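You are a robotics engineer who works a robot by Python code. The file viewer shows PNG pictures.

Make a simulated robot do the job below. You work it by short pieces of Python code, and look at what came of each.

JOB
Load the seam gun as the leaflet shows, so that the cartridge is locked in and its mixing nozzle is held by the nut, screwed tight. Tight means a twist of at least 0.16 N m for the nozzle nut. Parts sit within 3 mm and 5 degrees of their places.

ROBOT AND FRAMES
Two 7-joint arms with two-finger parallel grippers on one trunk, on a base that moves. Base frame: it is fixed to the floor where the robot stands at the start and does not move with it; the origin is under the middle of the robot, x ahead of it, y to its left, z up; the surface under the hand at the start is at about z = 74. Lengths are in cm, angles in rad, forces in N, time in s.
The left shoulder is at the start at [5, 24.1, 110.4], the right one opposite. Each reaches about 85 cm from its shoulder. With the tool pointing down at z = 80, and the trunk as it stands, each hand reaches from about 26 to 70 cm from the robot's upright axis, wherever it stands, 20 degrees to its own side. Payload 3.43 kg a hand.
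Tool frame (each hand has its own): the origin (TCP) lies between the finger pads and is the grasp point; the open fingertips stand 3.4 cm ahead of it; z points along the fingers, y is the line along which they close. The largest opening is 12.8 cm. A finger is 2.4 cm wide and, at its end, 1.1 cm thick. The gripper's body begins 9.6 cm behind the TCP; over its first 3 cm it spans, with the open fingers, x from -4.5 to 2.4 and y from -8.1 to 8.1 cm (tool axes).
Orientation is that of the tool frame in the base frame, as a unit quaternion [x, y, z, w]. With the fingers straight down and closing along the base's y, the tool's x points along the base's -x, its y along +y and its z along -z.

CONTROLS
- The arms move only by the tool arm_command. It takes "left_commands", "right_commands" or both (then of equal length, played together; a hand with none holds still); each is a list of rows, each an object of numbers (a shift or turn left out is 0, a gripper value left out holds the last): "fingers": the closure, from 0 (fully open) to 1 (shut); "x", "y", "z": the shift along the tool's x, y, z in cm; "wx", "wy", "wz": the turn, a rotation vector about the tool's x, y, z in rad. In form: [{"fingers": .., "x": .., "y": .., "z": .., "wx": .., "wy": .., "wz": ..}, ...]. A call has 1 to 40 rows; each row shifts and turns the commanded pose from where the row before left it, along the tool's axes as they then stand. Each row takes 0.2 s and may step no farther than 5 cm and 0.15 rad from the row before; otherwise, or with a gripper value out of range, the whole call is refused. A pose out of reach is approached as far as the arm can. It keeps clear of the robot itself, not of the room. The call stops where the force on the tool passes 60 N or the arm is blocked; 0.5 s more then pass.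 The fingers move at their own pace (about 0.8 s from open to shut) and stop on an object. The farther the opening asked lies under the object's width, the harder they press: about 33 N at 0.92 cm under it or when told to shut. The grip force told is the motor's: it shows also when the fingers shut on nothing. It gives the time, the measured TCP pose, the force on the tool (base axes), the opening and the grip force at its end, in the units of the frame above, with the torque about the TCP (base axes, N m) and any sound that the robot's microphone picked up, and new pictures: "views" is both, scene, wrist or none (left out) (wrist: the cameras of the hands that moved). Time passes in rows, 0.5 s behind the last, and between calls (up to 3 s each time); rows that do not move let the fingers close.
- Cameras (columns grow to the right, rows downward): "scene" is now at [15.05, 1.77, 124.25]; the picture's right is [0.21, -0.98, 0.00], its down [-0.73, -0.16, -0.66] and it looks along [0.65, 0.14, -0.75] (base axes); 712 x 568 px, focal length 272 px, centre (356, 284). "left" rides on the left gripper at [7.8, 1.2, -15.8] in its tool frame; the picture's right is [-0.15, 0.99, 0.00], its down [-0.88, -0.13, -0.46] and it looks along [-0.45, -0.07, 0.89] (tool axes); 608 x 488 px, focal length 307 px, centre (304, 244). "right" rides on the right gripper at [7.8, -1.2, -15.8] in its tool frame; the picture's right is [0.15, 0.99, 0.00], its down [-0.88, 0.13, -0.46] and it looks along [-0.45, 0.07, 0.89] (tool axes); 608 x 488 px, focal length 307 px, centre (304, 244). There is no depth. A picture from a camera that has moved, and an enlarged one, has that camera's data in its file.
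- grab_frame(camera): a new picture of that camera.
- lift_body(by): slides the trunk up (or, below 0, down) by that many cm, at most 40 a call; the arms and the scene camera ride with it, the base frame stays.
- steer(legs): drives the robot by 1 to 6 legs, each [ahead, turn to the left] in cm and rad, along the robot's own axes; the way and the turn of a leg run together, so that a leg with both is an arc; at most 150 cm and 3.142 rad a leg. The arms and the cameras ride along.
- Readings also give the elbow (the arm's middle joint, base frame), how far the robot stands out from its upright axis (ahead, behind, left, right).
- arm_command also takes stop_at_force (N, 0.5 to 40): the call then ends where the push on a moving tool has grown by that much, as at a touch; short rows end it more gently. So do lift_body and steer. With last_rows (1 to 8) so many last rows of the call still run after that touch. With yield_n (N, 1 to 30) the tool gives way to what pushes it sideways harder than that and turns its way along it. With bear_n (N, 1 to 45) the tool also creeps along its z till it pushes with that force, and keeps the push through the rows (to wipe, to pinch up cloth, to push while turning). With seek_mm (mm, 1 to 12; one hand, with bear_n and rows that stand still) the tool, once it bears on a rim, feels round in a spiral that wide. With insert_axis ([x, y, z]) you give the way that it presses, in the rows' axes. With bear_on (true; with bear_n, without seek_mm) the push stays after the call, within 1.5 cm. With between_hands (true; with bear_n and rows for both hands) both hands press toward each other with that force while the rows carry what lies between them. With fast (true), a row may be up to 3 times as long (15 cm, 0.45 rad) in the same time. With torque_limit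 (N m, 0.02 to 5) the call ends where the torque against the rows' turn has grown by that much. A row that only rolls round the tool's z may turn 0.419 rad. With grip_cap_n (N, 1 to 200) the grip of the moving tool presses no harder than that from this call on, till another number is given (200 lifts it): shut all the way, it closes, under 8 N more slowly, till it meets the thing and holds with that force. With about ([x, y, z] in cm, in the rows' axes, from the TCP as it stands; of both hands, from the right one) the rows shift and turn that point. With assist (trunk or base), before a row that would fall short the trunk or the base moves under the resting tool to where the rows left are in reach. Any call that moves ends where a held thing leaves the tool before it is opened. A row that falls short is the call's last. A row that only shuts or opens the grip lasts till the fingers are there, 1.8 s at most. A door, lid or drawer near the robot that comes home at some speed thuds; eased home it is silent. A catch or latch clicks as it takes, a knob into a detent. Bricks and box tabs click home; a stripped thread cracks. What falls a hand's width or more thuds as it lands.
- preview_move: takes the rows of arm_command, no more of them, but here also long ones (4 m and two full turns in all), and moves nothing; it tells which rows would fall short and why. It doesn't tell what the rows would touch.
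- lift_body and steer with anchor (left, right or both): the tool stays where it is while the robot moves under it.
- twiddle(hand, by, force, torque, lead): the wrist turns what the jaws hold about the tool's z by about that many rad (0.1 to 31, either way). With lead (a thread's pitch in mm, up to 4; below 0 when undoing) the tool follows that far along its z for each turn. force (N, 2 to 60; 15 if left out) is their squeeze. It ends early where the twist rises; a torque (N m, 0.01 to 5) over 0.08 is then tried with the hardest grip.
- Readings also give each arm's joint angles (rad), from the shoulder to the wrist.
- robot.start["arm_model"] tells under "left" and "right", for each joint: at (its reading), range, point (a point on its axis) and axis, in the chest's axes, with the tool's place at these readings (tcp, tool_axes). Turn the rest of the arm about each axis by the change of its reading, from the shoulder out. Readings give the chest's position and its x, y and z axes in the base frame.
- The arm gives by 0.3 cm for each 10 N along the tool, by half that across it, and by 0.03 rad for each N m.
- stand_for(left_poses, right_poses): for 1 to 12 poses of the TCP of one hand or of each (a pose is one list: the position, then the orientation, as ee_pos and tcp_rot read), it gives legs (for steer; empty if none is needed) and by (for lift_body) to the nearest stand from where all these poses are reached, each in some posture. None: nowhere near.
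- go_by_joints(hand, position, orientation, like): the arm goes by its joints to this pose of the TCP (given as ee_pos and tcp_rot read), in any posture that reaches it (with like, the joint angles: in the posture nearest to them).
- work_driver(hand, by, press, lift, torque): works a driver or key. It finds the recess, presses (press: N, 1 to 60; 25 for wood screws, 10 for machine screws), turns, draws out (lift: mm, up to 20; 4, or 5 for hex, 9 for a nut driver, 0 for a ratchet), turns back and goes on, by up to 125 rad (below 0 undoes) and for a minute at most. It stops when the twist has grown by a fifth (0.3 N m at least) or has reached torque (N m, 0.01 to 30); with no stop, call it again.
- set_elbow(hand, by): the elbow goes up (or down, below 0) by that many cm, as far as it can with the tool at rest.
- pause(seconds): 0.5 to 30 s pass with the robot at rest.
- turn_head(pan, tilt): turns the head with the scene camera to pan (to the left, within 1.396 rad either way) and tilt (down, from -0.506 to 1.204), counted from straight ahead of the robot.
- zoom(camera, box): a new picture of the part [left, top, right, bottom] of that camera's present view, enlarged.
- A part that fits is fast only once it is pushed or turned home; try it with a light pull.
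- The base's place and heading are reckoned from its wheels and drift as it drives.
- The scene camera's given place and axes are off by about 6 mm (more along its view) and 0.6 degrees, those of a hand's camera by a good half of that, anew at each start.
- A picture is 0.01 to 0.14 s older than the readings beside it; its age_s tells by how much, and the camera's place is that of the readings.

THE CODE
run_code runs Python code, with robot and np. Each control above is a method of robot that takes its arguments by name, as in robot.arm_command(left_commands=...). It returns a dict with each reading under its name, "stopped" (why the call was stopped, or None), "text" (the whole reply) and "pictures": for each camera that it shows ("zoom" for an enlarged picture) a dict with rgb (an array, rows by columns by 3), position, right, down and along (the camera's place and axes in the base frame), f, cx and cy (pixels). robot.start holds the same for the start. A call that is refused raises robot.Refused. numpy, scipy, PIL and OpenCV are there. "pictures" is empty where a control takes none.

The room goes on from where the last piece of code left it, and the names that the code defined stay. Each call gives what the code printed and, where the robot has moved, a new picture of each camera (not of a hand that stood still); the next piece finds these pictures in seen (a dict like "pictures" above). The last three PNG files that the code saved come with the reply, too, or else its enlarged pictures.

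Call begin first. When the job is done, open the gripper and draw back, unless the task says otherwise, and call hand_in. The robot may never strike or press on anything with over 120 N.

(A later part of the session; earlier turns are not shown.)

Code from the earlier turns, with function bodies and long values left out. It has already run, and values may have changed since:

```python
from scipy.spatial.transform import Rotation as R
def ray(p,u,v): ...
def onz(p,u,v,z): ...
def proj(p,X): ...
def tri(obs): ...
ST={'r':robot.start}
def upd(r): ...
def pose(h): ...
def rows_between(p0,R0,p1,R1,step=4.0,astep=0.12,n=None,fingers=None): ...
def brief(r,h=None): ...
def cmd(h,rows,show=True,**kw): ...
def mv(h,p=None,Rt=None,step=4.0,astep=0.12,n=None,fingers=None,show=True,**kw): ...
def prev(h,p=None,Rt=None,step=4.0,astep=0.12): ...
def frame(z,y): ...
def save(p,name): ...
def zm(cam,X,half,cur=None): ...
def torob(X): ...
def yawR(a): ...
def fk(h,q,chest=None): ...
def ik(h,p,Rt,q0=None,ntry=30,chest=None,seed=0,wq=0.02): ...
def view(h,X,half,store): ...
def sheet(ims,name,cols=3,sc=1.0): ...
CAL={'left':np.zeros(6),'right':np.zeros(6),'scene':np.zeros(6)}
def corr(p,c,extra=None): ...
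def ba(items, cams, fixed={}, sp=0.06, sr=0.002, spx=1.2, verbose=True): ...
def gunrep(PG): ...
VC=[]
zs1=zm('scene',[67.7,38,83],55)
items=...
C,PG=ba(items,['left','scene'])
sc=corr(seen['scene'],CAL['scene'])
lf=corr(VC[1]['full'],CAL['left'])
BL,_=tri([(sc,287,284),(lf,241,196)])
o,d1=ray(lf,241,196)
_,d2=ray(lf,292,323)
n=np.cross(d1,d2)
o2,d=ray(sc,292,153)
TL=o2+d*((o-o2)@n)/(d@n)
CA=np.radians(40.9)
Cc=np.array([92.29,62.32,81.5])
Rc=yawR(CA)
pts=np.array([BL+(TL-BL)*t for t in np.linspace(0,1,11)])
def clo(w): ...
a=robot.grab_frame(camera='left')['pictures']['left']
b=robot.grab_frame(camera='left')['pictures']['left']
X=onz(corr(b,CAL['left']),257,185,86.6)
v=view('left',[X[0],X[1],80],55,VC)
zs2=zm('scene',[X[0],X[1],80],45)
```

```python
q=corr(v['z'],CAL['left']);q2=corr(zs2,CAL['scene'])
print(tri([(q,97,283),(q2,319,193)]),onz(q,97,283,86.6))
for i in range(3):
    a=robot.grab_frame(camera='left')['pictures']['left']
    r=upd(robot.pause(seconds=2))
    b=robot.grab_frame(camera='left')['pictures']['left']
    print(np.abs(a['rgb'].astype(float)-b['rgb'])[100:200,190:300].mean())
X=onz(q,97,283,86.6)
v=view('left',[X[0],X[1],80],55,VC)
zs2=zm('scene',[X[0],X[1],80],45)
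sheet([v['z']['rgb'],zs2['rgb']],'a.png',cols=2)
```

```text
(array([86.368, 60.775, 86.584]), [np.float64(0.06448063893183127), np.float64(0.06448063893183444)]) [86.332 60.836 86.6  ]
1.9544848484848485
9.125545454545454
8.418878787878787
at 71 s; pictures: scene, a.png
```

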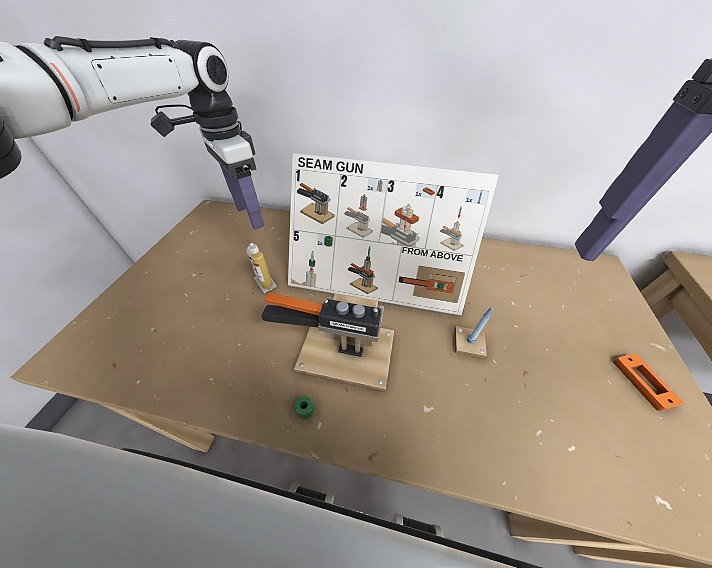

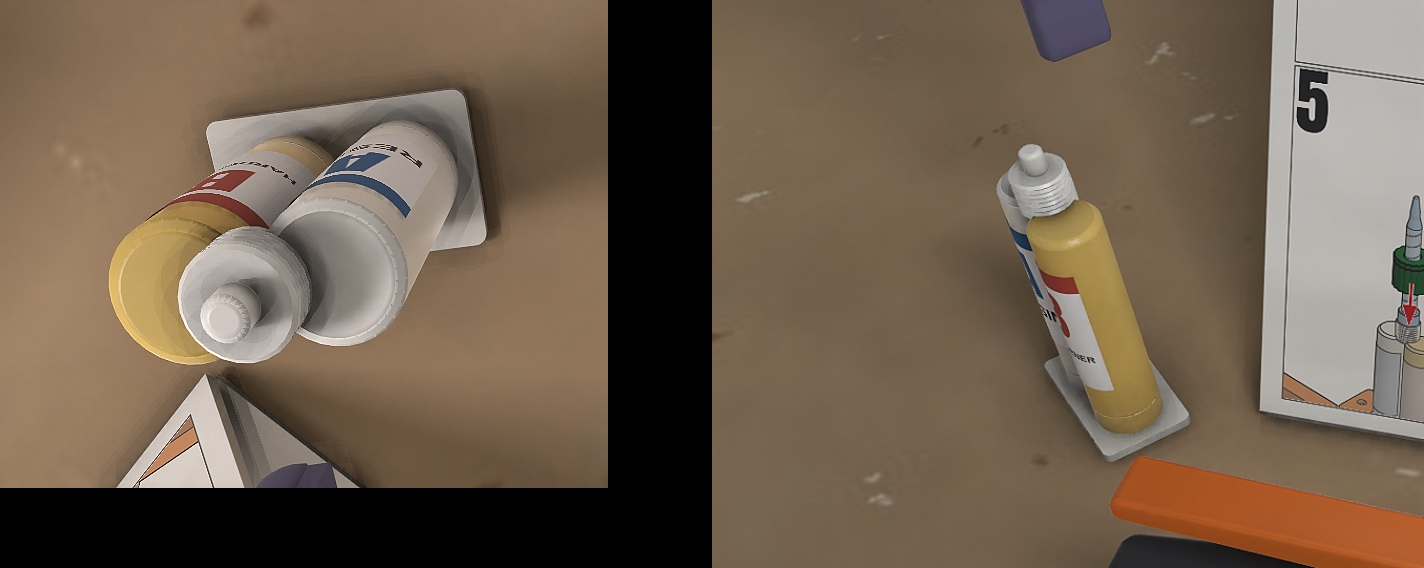

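```python
q=corr(v['z'],CAL['left']);q2=corr(zs2,CAL['scene'])
print(tri([(q,226,318),(q2,319,149)]),onz(q,226,318,86.6))
a,b,c=onz(q,205,123,74.35),onz(q,465,88,74.35),onz(q,488,243,74.35)
print(a,b,c,(a+c)/2,np.degrees(np.arctan2(*(b-a)[1::-1])))
Cc=np.array([86.35,60.82,81.5]);print(Rc.inv().apply(pts-Cc))
r=mv('left',[86.35,60.82,92.5],Rc)
r=upd(robot.pause(seconds=1.5))
v=view('left',[86.35,60.82,80],55,VC)
zs2=zm('scene',[86.35,60.82,80],45)
sheet([v['z']['rgb'],zs2['rgb']],'a.png',cols=2)
```

```text
(array([86.371, 60.781, 86.575]), [np.float64(0.0670731530548938), np.float64(0.06707315305490244)]) [86.333 60.847 86.6  ]
[82.839 60.289 74.35 ] [87.62  64.217 74.35 ] [89.852 61.436 74.35 ] [86.345 60.862 74.35 ] 39.407640276425646
[[ -3.925  -4.394   6.904]
 [ -5.071  -3.483   4.323]
 [ -6.217  -2.572   1.742]
 [ -7.364  -1.661  -0.838]
 [ -8.51   -0.75   -3.419]
 [ -9.656   0.161  -6.   ]
 [-10.803   1.071  -8.581]
 [-11.949   1.982 -11.161]
 [-13.095   2.893 -13.742]
 [-14.241   3.804 -16.323]
 [-15.388   4.715 -18.904]]
left pos [86.34 60.98 92.55] x [-0.659  0.752 -0.006] y [0.752 0.659 0.005] z [ 0.008 -0.001 -1.   ] 
   F [0.3, 0.4, 0.1] M [-0.03, -0.05, 0.04] w 7.58 g 0.1 q [2.035, 0.775, -2.147, 1.323, 1.944, -1.426, -0.248] elb [60.49, 76.51, 119.68]
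   t 72.1 stopped: None {"left joints allow a turn about the tool's z of": [2.793, -3.316]}
at 74 s; pictures: scene, left, a.png
```

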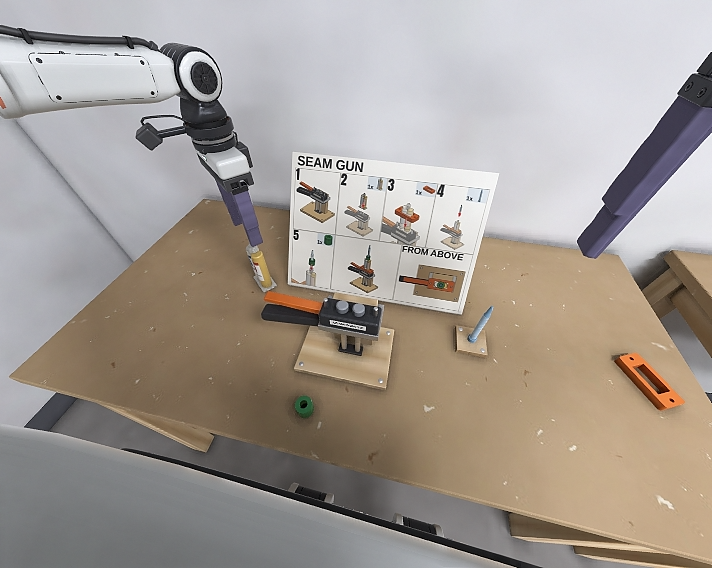

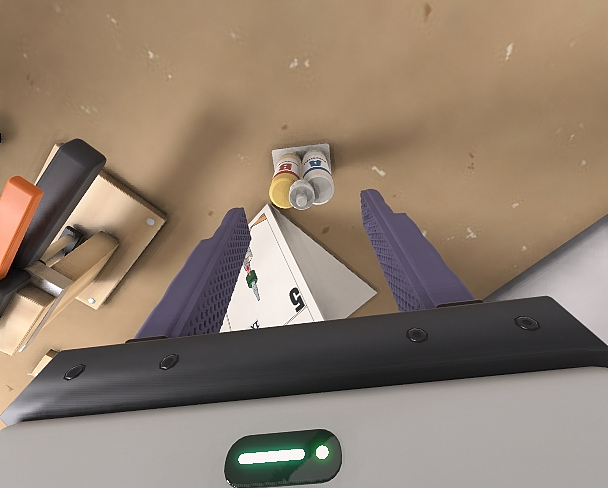

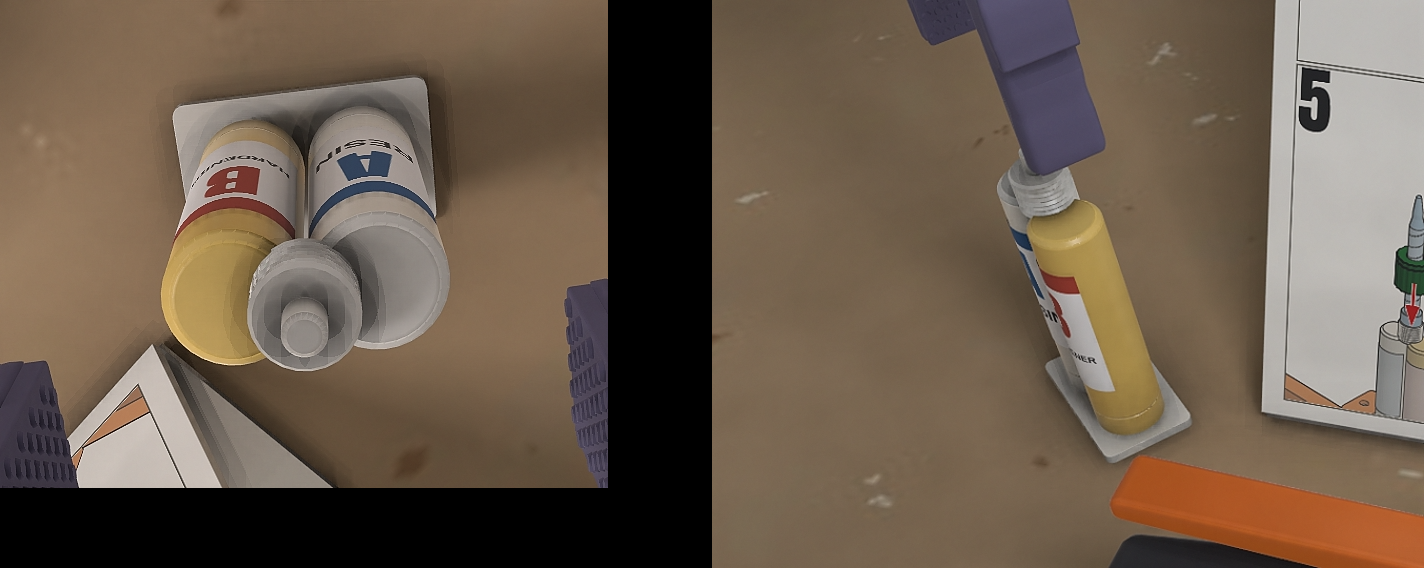

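```python
q=corr(v['z'],CAL['left'])
tip=onz(q,304,331,86.6);a,b=onz(q,172,107,74.35),onz(q,427,75,74.35)
CA=np.arctan2(*(b-a)[1::-1]);print(tip,np.degrees(CA))
CA=(CA+np.radians(39.4))/2;Rc=yawR(CA);Cc=np.array([(tip[0]+86.35)/2,(tip[1]+60.84)/2,81.5])
def fine(h,P,Rt,it=3,tp=0.06,tr=0.004,**kw):
    for i in range(it):
        p,Rr=pose(h);ep=np.array(P)-p;er=(Rt*Rr.inv()).as_rotvec()
        if np.linalg.norm(ep)<tp and np.linalg.norm(er)<tr: break
        r=mv(h,P,Rt,show=False,**kw)
        if r['stopped']: print('STOP',r['stopped']);break
    p,Rr=pose(h);print('fine',i,'err',p-np.array(P),(Rr*Rt.inv()).as_rotvec(),'F',ST['r'][h+'_wrist_force'])
fine('left',Cc+[0,0,10],Rc)
r=mv('left',Cc,Rc,step=1.0,stop_at_force=5)
fine('left',Cc,Rc)
```

```text
[86.204 60.981 86.6  ] 39.57889937851882
fine 2 err [-0.047 -0.     0.07 ] [-0.001 -0.002  0.002] F [-0.1, 0.2, -0.9]
left pos [86.19 60.77 81.47] x [-0.637  0.771 -0.002] y [0.771 0.637 0.001] z [ 0.002 -0.001 -1.   ] 
   F [-0.1, 0.4, 0.3] M [0.01, 0.02, -0.01] w 7.58 g 0.1 q [1.794, 0.782, -2.128, 1.33, 1.833, -1.23, -0.244] elb [62.23, 76.07, 114.68]
   t 79.8 stopped: None {"left joints allow a turn about the tool's z of": [2.793, -3.316]}
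fine 2 err [-0.017 -0.17  -0.02 ] [-0.001  0.007  0.003] F [0.3, 0.6, -0.1]
at 81 s; pictures: scene, left
```

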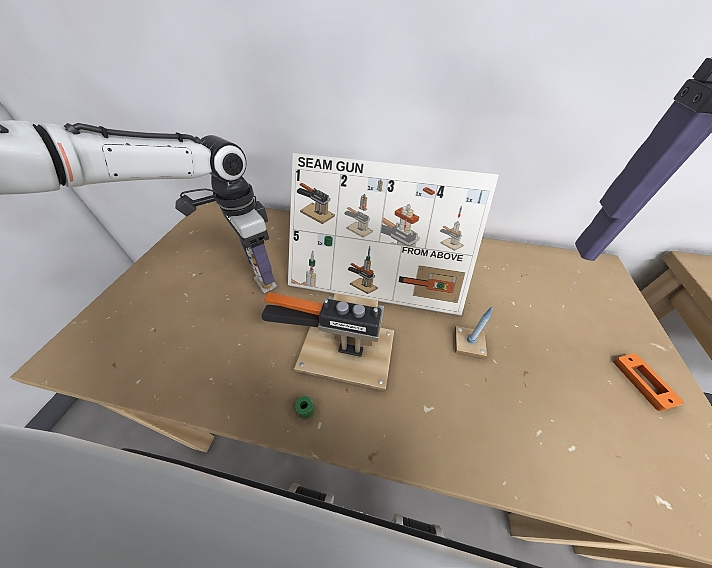

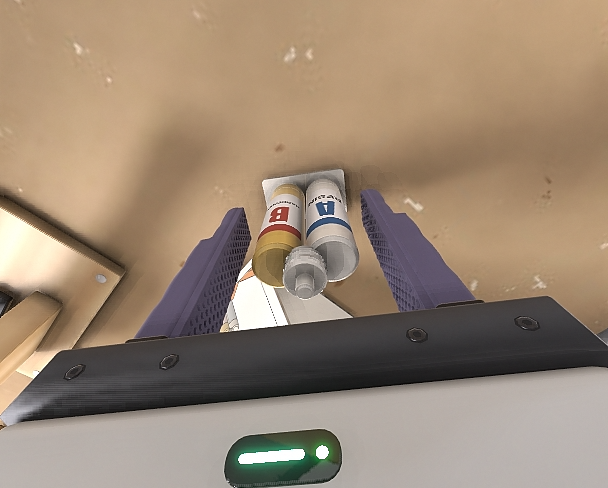

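```python
EST={h:pose(h) for h in ('left','right')}
EST['left']=((Cc+pose('left')[0])/2,R.from_rotvec((pose('left')[1]*Rc.inv()).as_rotvec()*0.5)*Rc)
def blend(h,p1,R1,k):
    p,Rr=pose(h); EST[h]=(p1+k*(p-p1),R.from_rotvec(k*(Rr*R1.inv()).as_rotvec())*R1)
def go(h,p=None,Rt=None,step=4.0,astep=0.12,n=None,fingers=None,show=True,k=0.35,**kw):
    p0,R0=EST[h]
    p1=p0 if p is None else np.array(p,float); R1=R0 if Rt is None else Rt
    rows=rows_between(p0,R0,p1,R1,step,astep,n,fingers)
    while rows:
        r=cmd(h,rows[:40],show=False,**kw); rows=rows[40:]
        if r['stopped']: break
    pm,Rm=pose(h); e=pm-p1; er=(Rm*R1.inv()).as_rotvec()
    if r['stopped'] or np.linalg.norm(e)>0.5 or np.linalg.norm(er)>0.025: EST[h]=pose(h)
    else: blend(h,p1,R1,k)
    if show or r['stopped']:
        print(h,'at',pm,'err',e,er,'F',r[h+'_wrist_force'],'M',r[h+'_moment'],'w',r[h+'_width'],'g',r[h+'_grasp_force'],'q',r[h+'_joint angles'],'stop:',r['stopped'],{k:v for k,v in r.items() if k not in robot.start and k!='pictures' and 'allow' not in k})
    return r
r=go('left',fingers=clo(6.0),n=1)
r=go('left',fingers=1.0,n=1,grip_cap_n=20)
r=go('left',n=3)
z=zm('left',Cc,75)
```

```text
left at [86.25 60.73 81.49] err [-0.018 -0.095 -0.   ] [-0.001  0.004  0.002] F [0.2, 0.7, 0.4] M [-0.03, 0.01, 0.0] w 5.99 g 0.1 q [1.791, 0.78, -2.122, 1.321, 1.838, -1.239, -0.25] stop: None {'left_mean force': [0.1, -0.08, 0.25], 'right_mean force': [-0.48, 0.17, 0.37]}
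left at [86.14 60.89 81.49] err [-0.122  0.098 -0.   ] [-0.001  0.001 -0.001] F [1.0, 0.3, -0.6] M [0.01, -0.02, 0.0] w 5.24 g 18.9 q [1.792, 0.782, -2.122, 1.326, 1.836, -1.237, -0.246] stop: None {'left_mean force': [-0.06, 0.02, -0.01], 'right_mean force': [-0.38, 0.18, 0.25]}
left at [86.14 60.89 81.49] err [-0.079  0.064 -0.   ] [-0.001  0.    -0.   ] F [0.0, -0.2, 0.0] M [-0.01, 0.01, -0.03] w 5.24 g 18.7 q [1.792, 0.782, -2.122, 1.326, 1.836, -1.237, -0.248] stop: None {'left_mean force': [-0.36, -0.16, -0.02], 'right_mean force': [0.08, -0.05, -0.04]}
at 83 s; pictures: scene, left, 135_zoom.png
```

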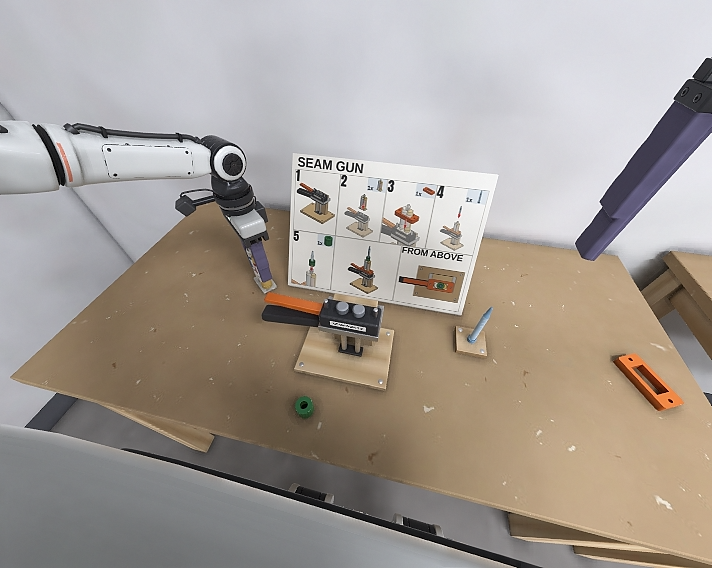

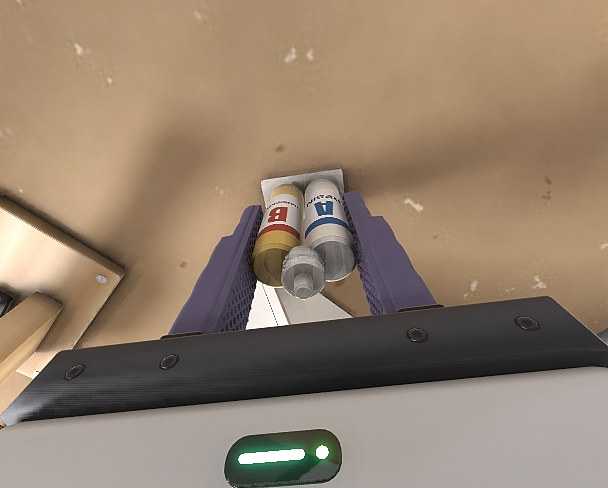

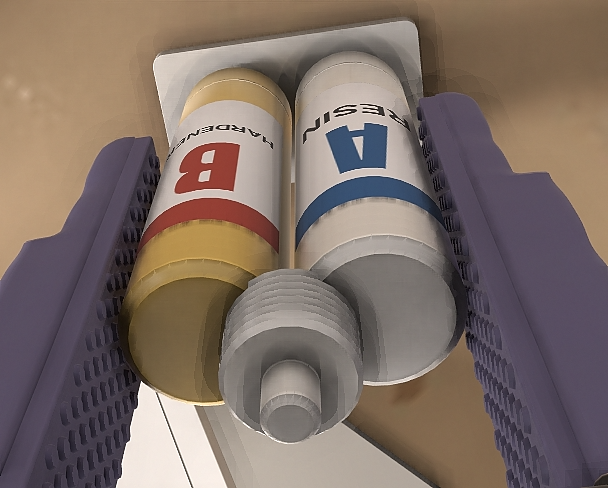

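```python
def intool(pic,h,u,v,zt,ps=None):
    p,Rr=pose(h) if ps is None else ps
    o,d=ray(corr(pic,CAL[h]),u,v);o=Rr.inv().apply(o-p);d=Rr.inv().apply(d)
    return o+d*(zt-o[2])/d[2]
tp=intool(z,'left',290,421,81.49-86.6);a=intool(z,'left',153,55,81.49-74.35);b=intool(z,'left',417,17,81.49-74.35)
print(tp,a,b,(a+b)/2,np.degrees(np.arctan2((b-a)[0],(b-a)[1])))
p0=EST['left'][0]
r=go('left',p0+[0,0,3],step=1)
r=go('left',[84,61,103],step=3)
Gc=np.array([67.685,38.017,90.136]);GA=np.radians(80.55);Rg=yawR(GA)
gy=np.array([np.cos(GA),np.sin(GA),0]); gx=np.array([np.sin(GA),-np.cos(GA),0])
r=go('left',[Gc[0],Gc[1],102.5],Rg,step=3)
z=zm('left',EST['left'][0],75)
```

```text
[-0.225 -0.162 -5.11 ] [ 1.691 -3.112  7.14 ] [1.669 3.048 7.14 ] [ 1.68  -0.032  7.14 ] -0.19855084910030665
left at [86.14 60.82 84.4 ] err [-0.052 -0.029 -0.09 ] [-0.001  0.    -0.   ] F [-0.3, 0.4, -0.9] M [0.04, 0.03, 0.03] w 5.24 g 18.6 q [1.841, 0.796, -2.098, 1.34, 1.843, -1.304, -0.246] stop: None {}
left at [ 83.89  60.98 102.98] err [-0.11 -0.02 -0.02] [-0.  0. -0.] F [0.0, 0.3, -1.1] M [0.0, 0.02, 0.05] w 5.24 g 19.1 q [2.155, 0.798, -1.991, 1.316, 1.955, -1.693, -0.246] stop: None {}
left at [ 67.6   38.04 102.45] err [-0.085  0.023 -0.05 ] [-0.    -0.004  0.003] F [-0.5, 0.4, -1.1] M [0.0, 0.01, 0.0] w 5.24 g 18.8 q [2.313, 0.419, -1.96, 1.78, 2.22, -1.417, 1.19] stop: None {}
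at 89 s; pictures: scene, left, 141_zoom.png
```

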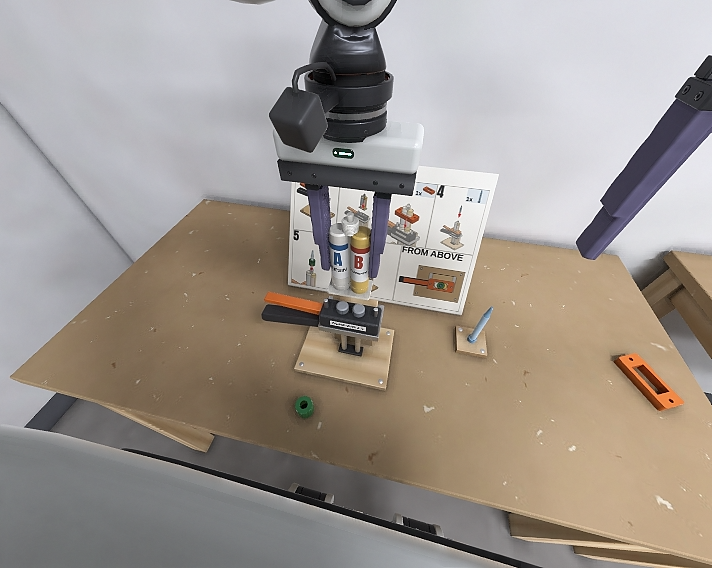

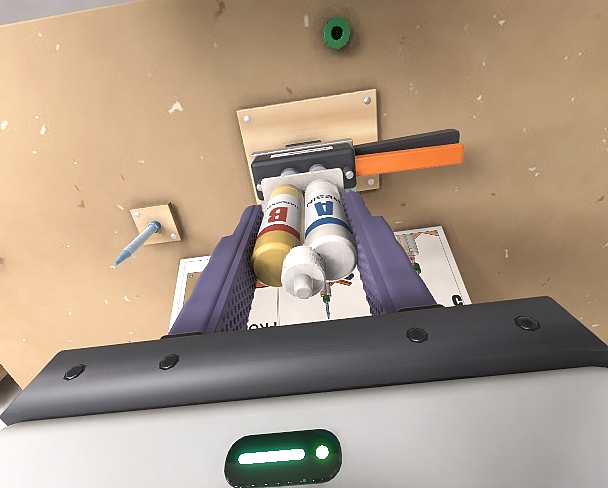

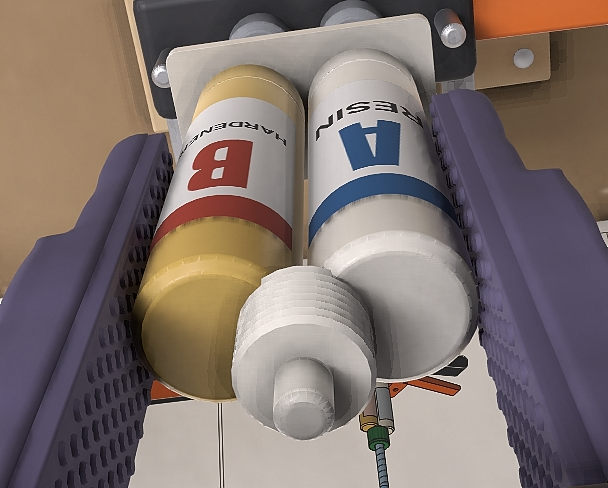

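```python
q=corr(z,CAL['left'])
print('pins now',onz(q,160,78,90.75),onz(q,454,36,90.75),PG['pinR'],PG['pinL'])
off=Rg.apply([-0.08,-0.03,0]);Pt=np.array([Gc[0],Gc[1],98.45])-off
r=go('left',Pt,Rg,step=1.0,stop_at_force=4)
z=zm('left',Gc,45); zs=zm('scene',Gc,26)
sheet([z['rgb'],zs['rgb']],'a.png',cols=2)
```

```text
pins now [67.146 33.906 90.75 ] [68.509 42.085 90.75 ] [67.02  33.992 90.756] [68.371 42.048 90.748]
left at [67.67 38.12 98.38] err [ 0.059  0.06  -0.07 ] [-0.    -0.004  0.001] F [-0.1, -0.4, -1.7] M [0.03, 0.0, 0.04] w 5.24 g 19.1 q [2.262, 0.419, -2.004, 1.84, 2.155, -1.328, 1.223] stop: None {}
at 91 s; pictures: scene, left, a.png
```

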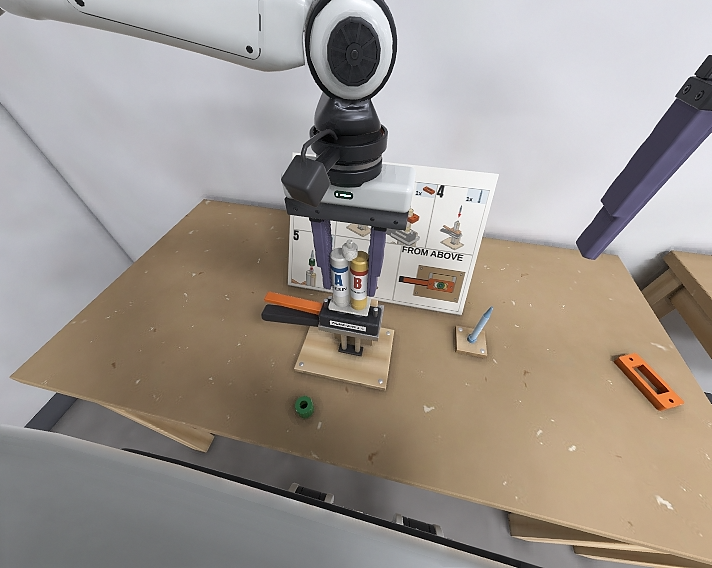

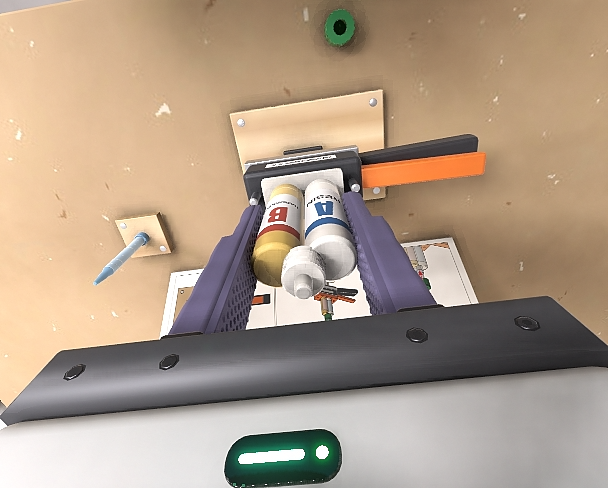

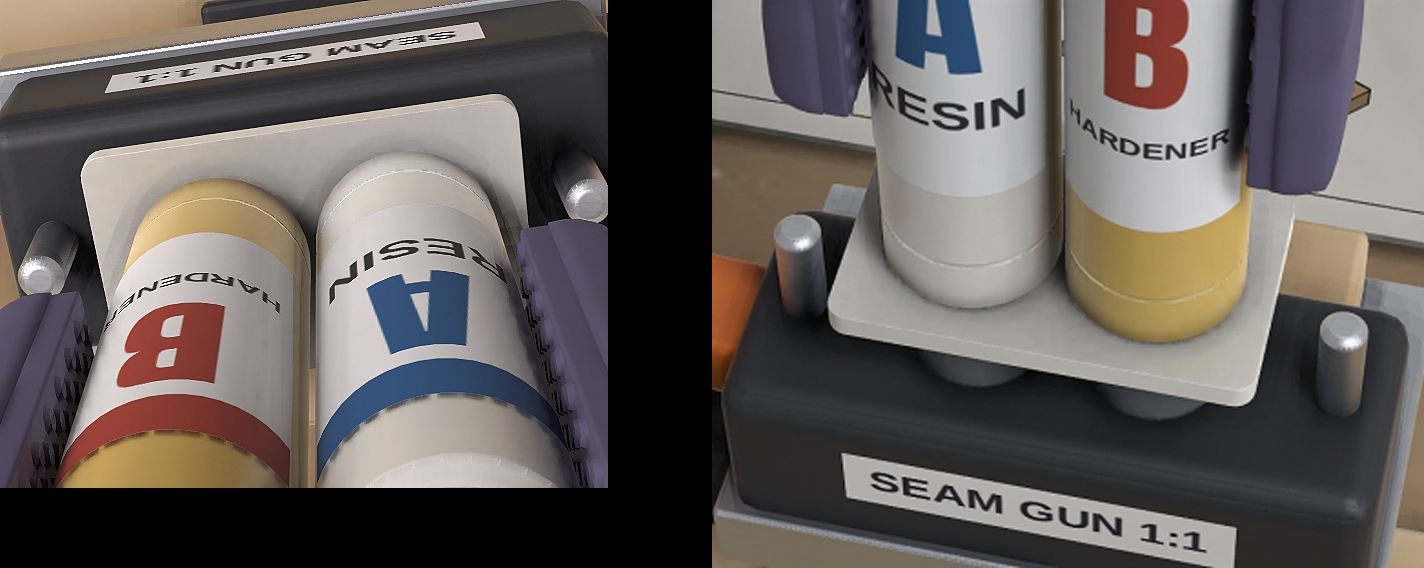

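```python
pinR=Gc-gy*4.085;pinL=Gc+gy*4.085;pinR[2]=pinL[2]=90.75
def anch(pic,cam,pairs):
    q=corr(pic,CAL[cam]);d=np.mean([X-onz(q,*uv,X[2]) for X,uv in pairs],0)
    print(cam,'shift',[X-onz(q,*uv,X[2]) for X,uv in pairs])
    q['position']=q['position']+d;return q
def gf(X): X=np.array(X)-Gc;return np.array([X@gx,X@gy,X[2]+Gc[2]])
ql=anch(z,'left',[(pinR,(38,275)),(pinL,(587,200))]);qs=anch(zs,'scene',[(pinL,(86,229)),(pinR,(632,326))])
for a,b in (((78,153),(541,396)),((516,91),(113,313))):
    X,e=tri([(ql,*a),(qs,*b)]);print(gf(X),e,gf(onz(ql,*a,91.28)),gf(onz(qs,*b,91.28)))
```

```text
left shift [array([ 0.128, -0.134,  0.   ]), array([ 0.097, -0.084,  0.   ])]
scene shift [array([0.043, 0.038, 0.   ]), array([ 0.056, -0.035,  0.   ])]
[-1.842 -3.026 91.241] [np.float64(0.024330473189827704), np.float64(0.02433047318982819)] [-1.866 -2.997 91.28 ] [-1.852 -3.048 91.28 ]
[-1.864  3.091 91.429] [np.float64(0.03516622365636592), np.float64(0.035166223656390834)] [-1.839  3.137 91.28 ] [-1.745  3.099 91.28 ]
at 91 s; pictures: none, as the robot has not moved
```

```python
Pt=EST['left'][0]+gx*0.09-gy*0.05
r=go('left',Pt,n=1,k=0)
r=go('left',Pt-[0,0,2.4],step=0.2,stop_at_force=6)
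r=upd(robot.pause(seconds=0.5));print(r['left_mean force'] if 'left_mean force' in r else r['left_wrist_force'],r['left_moment'],r['left_ee_pos'])
z=zm('left',Gc,45); zs=zm('scene',Gc,26)
sheet([z['rgb'],zs['rgb']],'a.png',cols=2)
```

```text
left at [67.67 38.12 98.39] err [-0.042  0.103 -0.035] [-0.    -0.003  0.001] F [-0.3, 0.2, -1.8] M [0.01, -0.02, 0.02] w 5.24 g 19.1 q [2.262, 0.419, -2.004, 1.84, 2.155, -1.328, 1.223] stop: None {}
left at [67.63 38.13 96.59] err [-0.082  0.113  0.565] [-0.    -0.003  0.001] F [-0.2, 0.2, 0.2] M [-0.05, 0.01, -0.03] w 5.24 g 18.9 q [2.227, 0.419, -2.021, 1.862, 2.115, -1.29, 1.243] stop: stopped in row 13 (left hand): the force on the tool changed by as much as was asked; the commanded pose now lies on the row's line, as far along as the tool got {'stopped in row 13 (left hand)': "the force on the tool changed by as much as was asked; the commanded pose now lies on the row's line, as far along as the tool got"}
[0.57, 0.75, 0.27] [-0.02, 0.02, 0.03] [67.63, 38.13, 96.59]
at 95 s; pictures: scene, left, a.png
```

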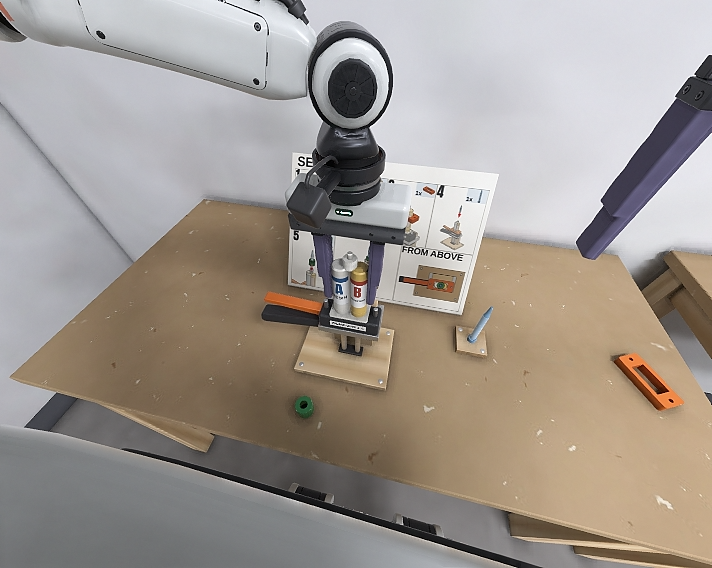

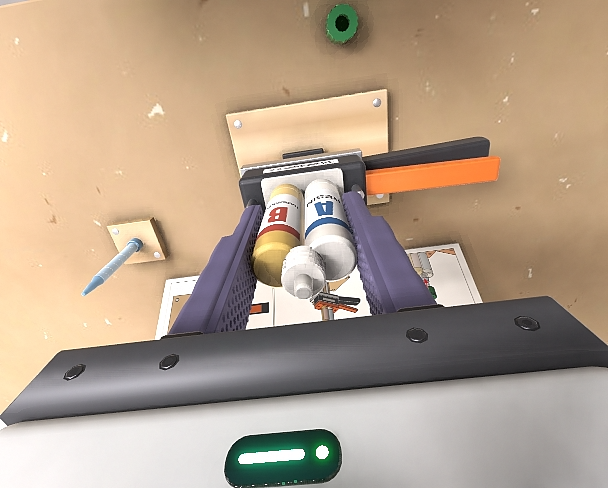

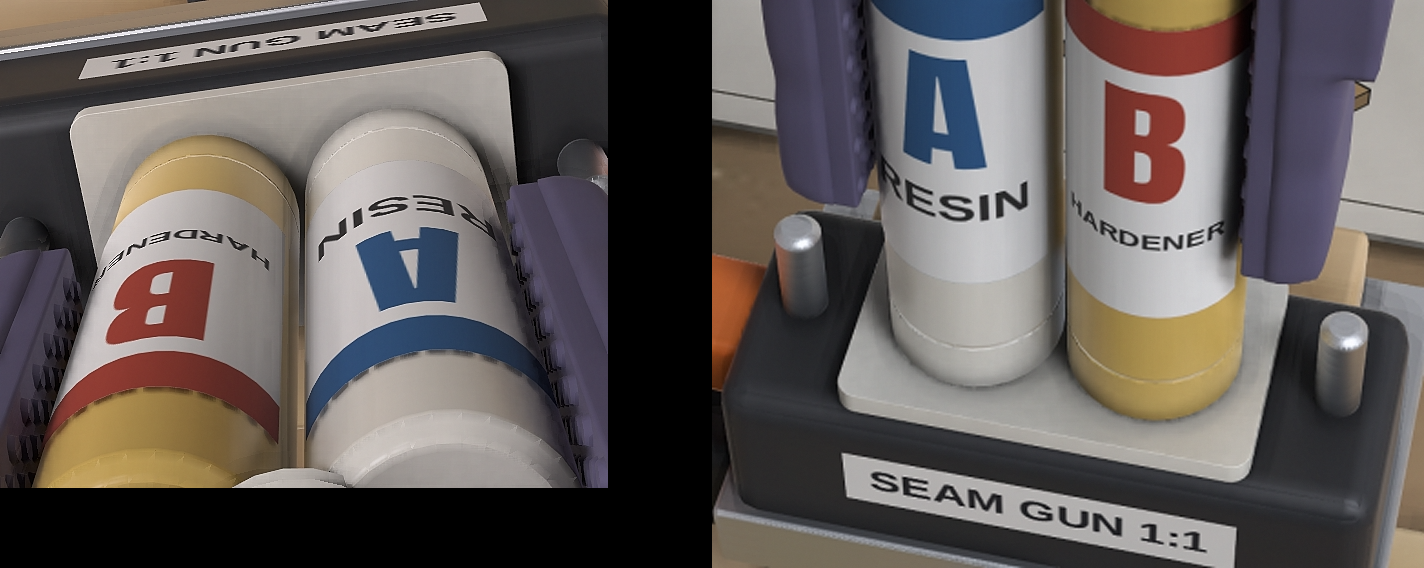

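```python
r=cmd('left',[{}]*5,bear_n=10); print(r['text'][-400:] if r['stopped'] else '')
EST['left']=pose('left')
r=go('left',fingers=clo(7.5),n=1)
r=go('left',EST['left'][0]+[0,0,12],step=2.5)
zs=zm('scene',Gc+[0,0,4],50)
```

```text
left pos [67.65 38.09 96.57] x [-0.987  0.163  0.004] y [ 0.163  0.987 -0.004] z [-0.004 -0.004 -1.   ] 
   F [1.1, 3.1, 9.8] M [0.05, 0.15, 0.0] w 5.24 g 19.1 q [2.222, 0.419, -2.019, 1.857, 2.117, -1.292, 1.237] elb [61.06, 66.65, 127.36]
   t 96.2 stopped: None {'left_mean force': [0.58, 1.49, 7.37], 'right_mean force': [0.01, 0.22, -0.07], "left joints allow a turn about the tool's z of": [4.363, -2.094]}

left at [67.63 38.09 96.58] err [-0.02  0.    0.01] [-0.    -0.002  0.   ] F [0.0, -0.1, 0.3] M [0.0, 0.04, -0.05] w 7.53 g 0.1 q [2.224, 0.421, -2.018, 1.861, 2.115, -1.292, 1.241] stop: None {'left_mean force': [0.14, 0.01, -0.15], 'right_mean force': [0.24, 0.19, 0.14]}
left at [ 67.67  37.93 107.85] err [ 0.027 -0.16  -0.724] [-0.    -0.001  0.   ] F [0.3, -0.8, 0.4] M [0.01, -0.04, -0.01] w 7.53 g 0.0 q [2.354, 0.412, -1.88, 1.669, 2.279, -1.559, 1.152] stop: None {}
at 99 s; pictures: scene, left, 161_zoom.png
```

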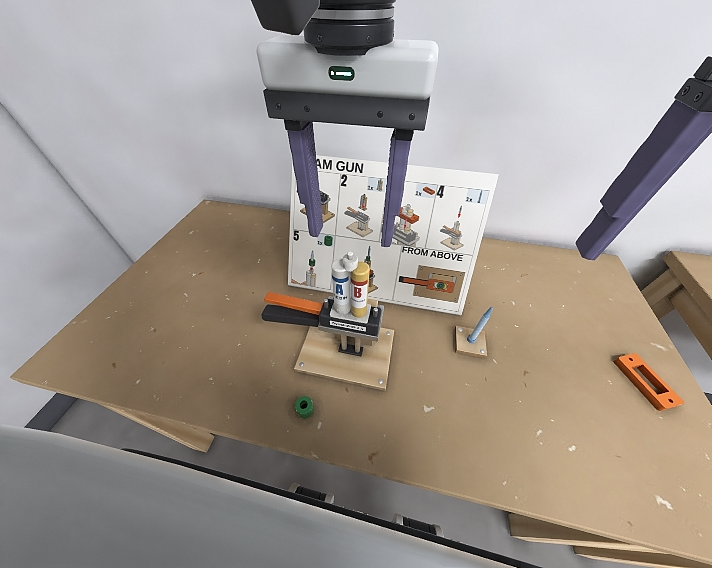

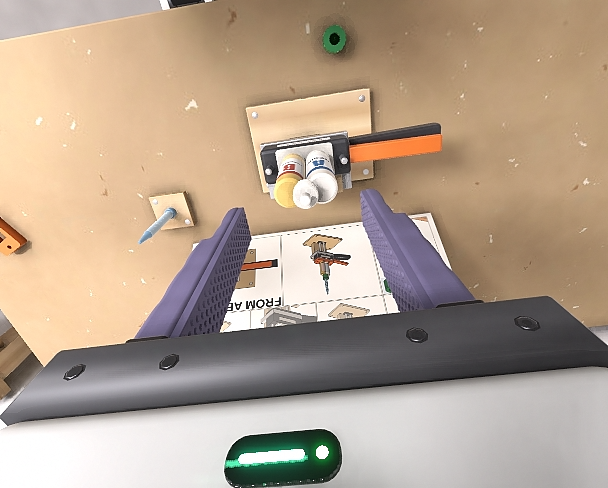

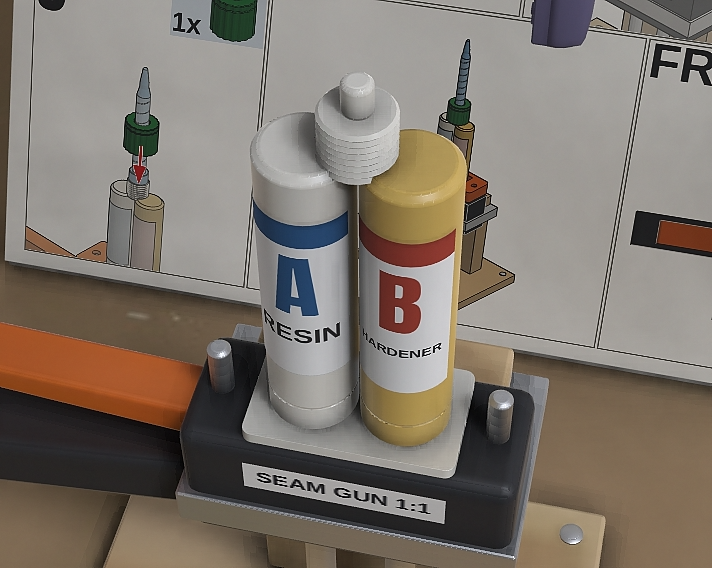

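```python
r=go('left',[64,58,110])
s=corr(seen['scene'],CAL['scene'])
h1,h2=onz(s,629,360,75.6),onz(s,670,400,75.6);print(h1,h2,np.degrees(np.arctan2(*(h1-h2)[1::-1])),np.linalg.norm(h1-h2))
PLc=(h1+h2)/2
EST['right']=pose('right')
VR=[]
for dz,a,tilt in ((20,1.4,0),(12,1.75,0),(12,0.2,0),(12,-1.3,0),(12,0.2,0.6),(12,1.4,-0.6)):
    Rt=yawR(a)*R.from_rotvec([0,tilt,0]); P=PLc-Rt.apply([0,0,dz])
    r=go('right',P,Rt,astep=0.14)
    if r['stopped']: break
    robot.pause(seconds=0.5); view('right',PLc,70,VR)
sheet([v['z']['rgb'] for v in VR],'a.png')
```

```text
left at [ 64.09  58.01 110.17] err [0.09 0.01 0.17] [-0.004 -0.002 -0.002] F [-0.5, -0.3, 0.6] M [0.01, -0.01, 0.03] w 7.53 g 0.1 q [2.567, 1.035, -1.929, 1.99, 2.231, -1.838, 0.969] stop: None {}
[ 68.29  -16.603  75.6  ] [ 60.788 -19.169  75.6  ] 18.886717353725757 7.928176978640836
right at [ 64.47 -17.89  95.78] err [-0.069 -0.004  0.18 ] [-0.    -0.002  0.001] F [1.0, 1.1, 0.0] M [0.04, 0.02, 0.0] w 12.81 g 0.0 q [2.206, 1.154, -2.161, 1.433, -1.33, 1.606, -2.939] stop: None {}
right at [ 64.49 -17.91  93.56] err [-0.049 -0.024  5.96 ] [-0.002  0.002 -0.259] F [1.2, 0.1, 0.6] M [0.0, -0.02, -0.01] w 12.81 g 0.0 q [1.939, 1.203, -1.861, 1.449, -1.45, 1.644, -3.007] stop: None {'right hand out of reach, approached as far as the arm can': 'row 1 (row 1: joint 7 at its end (1 is at the shoulder); short by 0.6 cm and 0.017 rad)'}
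right at [ 64.7  -17.8   87.58] err [ 0.161  0.086 -0.02 ] [ 0.006 -0.002 -0.   ] F [-0.7, 0.4, -1.2] M [-0.02, -0.01, -0.01] w 12.81 g 0.1 q [1.895, 1.204, -1.979, 1.466, -1.442, 1.48, -1.717] stop: None {}
right at [ 64.5  -17.88  87.55] err [-0.039  0.006 -0.05 ] [ 0.002 -0.002 -0.004] F [-0.5, -0.7, -0.4] M [0.01, 0.04, 0.0] w 12.81 g 0.0 q [1.861, 1.215, -1.946, 1.475, -1.459, 1.477, -0.209] stop: None {}
right at [ 65.37 -23.14  85.86] err [-0.515  1.387  0.356] [-0.097  0.061 -0.254] F [0.4, 0.2, 0.2] M [-0.01, -0.01, 0.0] w 12.81 g 0.1 q [1.496, 0.757, -1.735, 0.113, -1.031, 1.887, -2.283] stop: None {'right hand out of reach, approached as far as the arm can': 'row 11 (row 11: the arm is stretched; short by 0.6 cm and 0.122 rad)'}
right at [ 58.04 -16.65  85.43] err [ 0.178  0.084 -0.074] [-0.006 -0.    -0.001] F [-0.2, -0.3, -0.4] M [0.0, -0.03, 0.01] w 12.81 g 0.1 q [1.721, 1.871, -1.887, 2.155, -1.918, 0.883, -2.761] stop: None {}
at 117 s; pictures: scene, right, left, a.png
```

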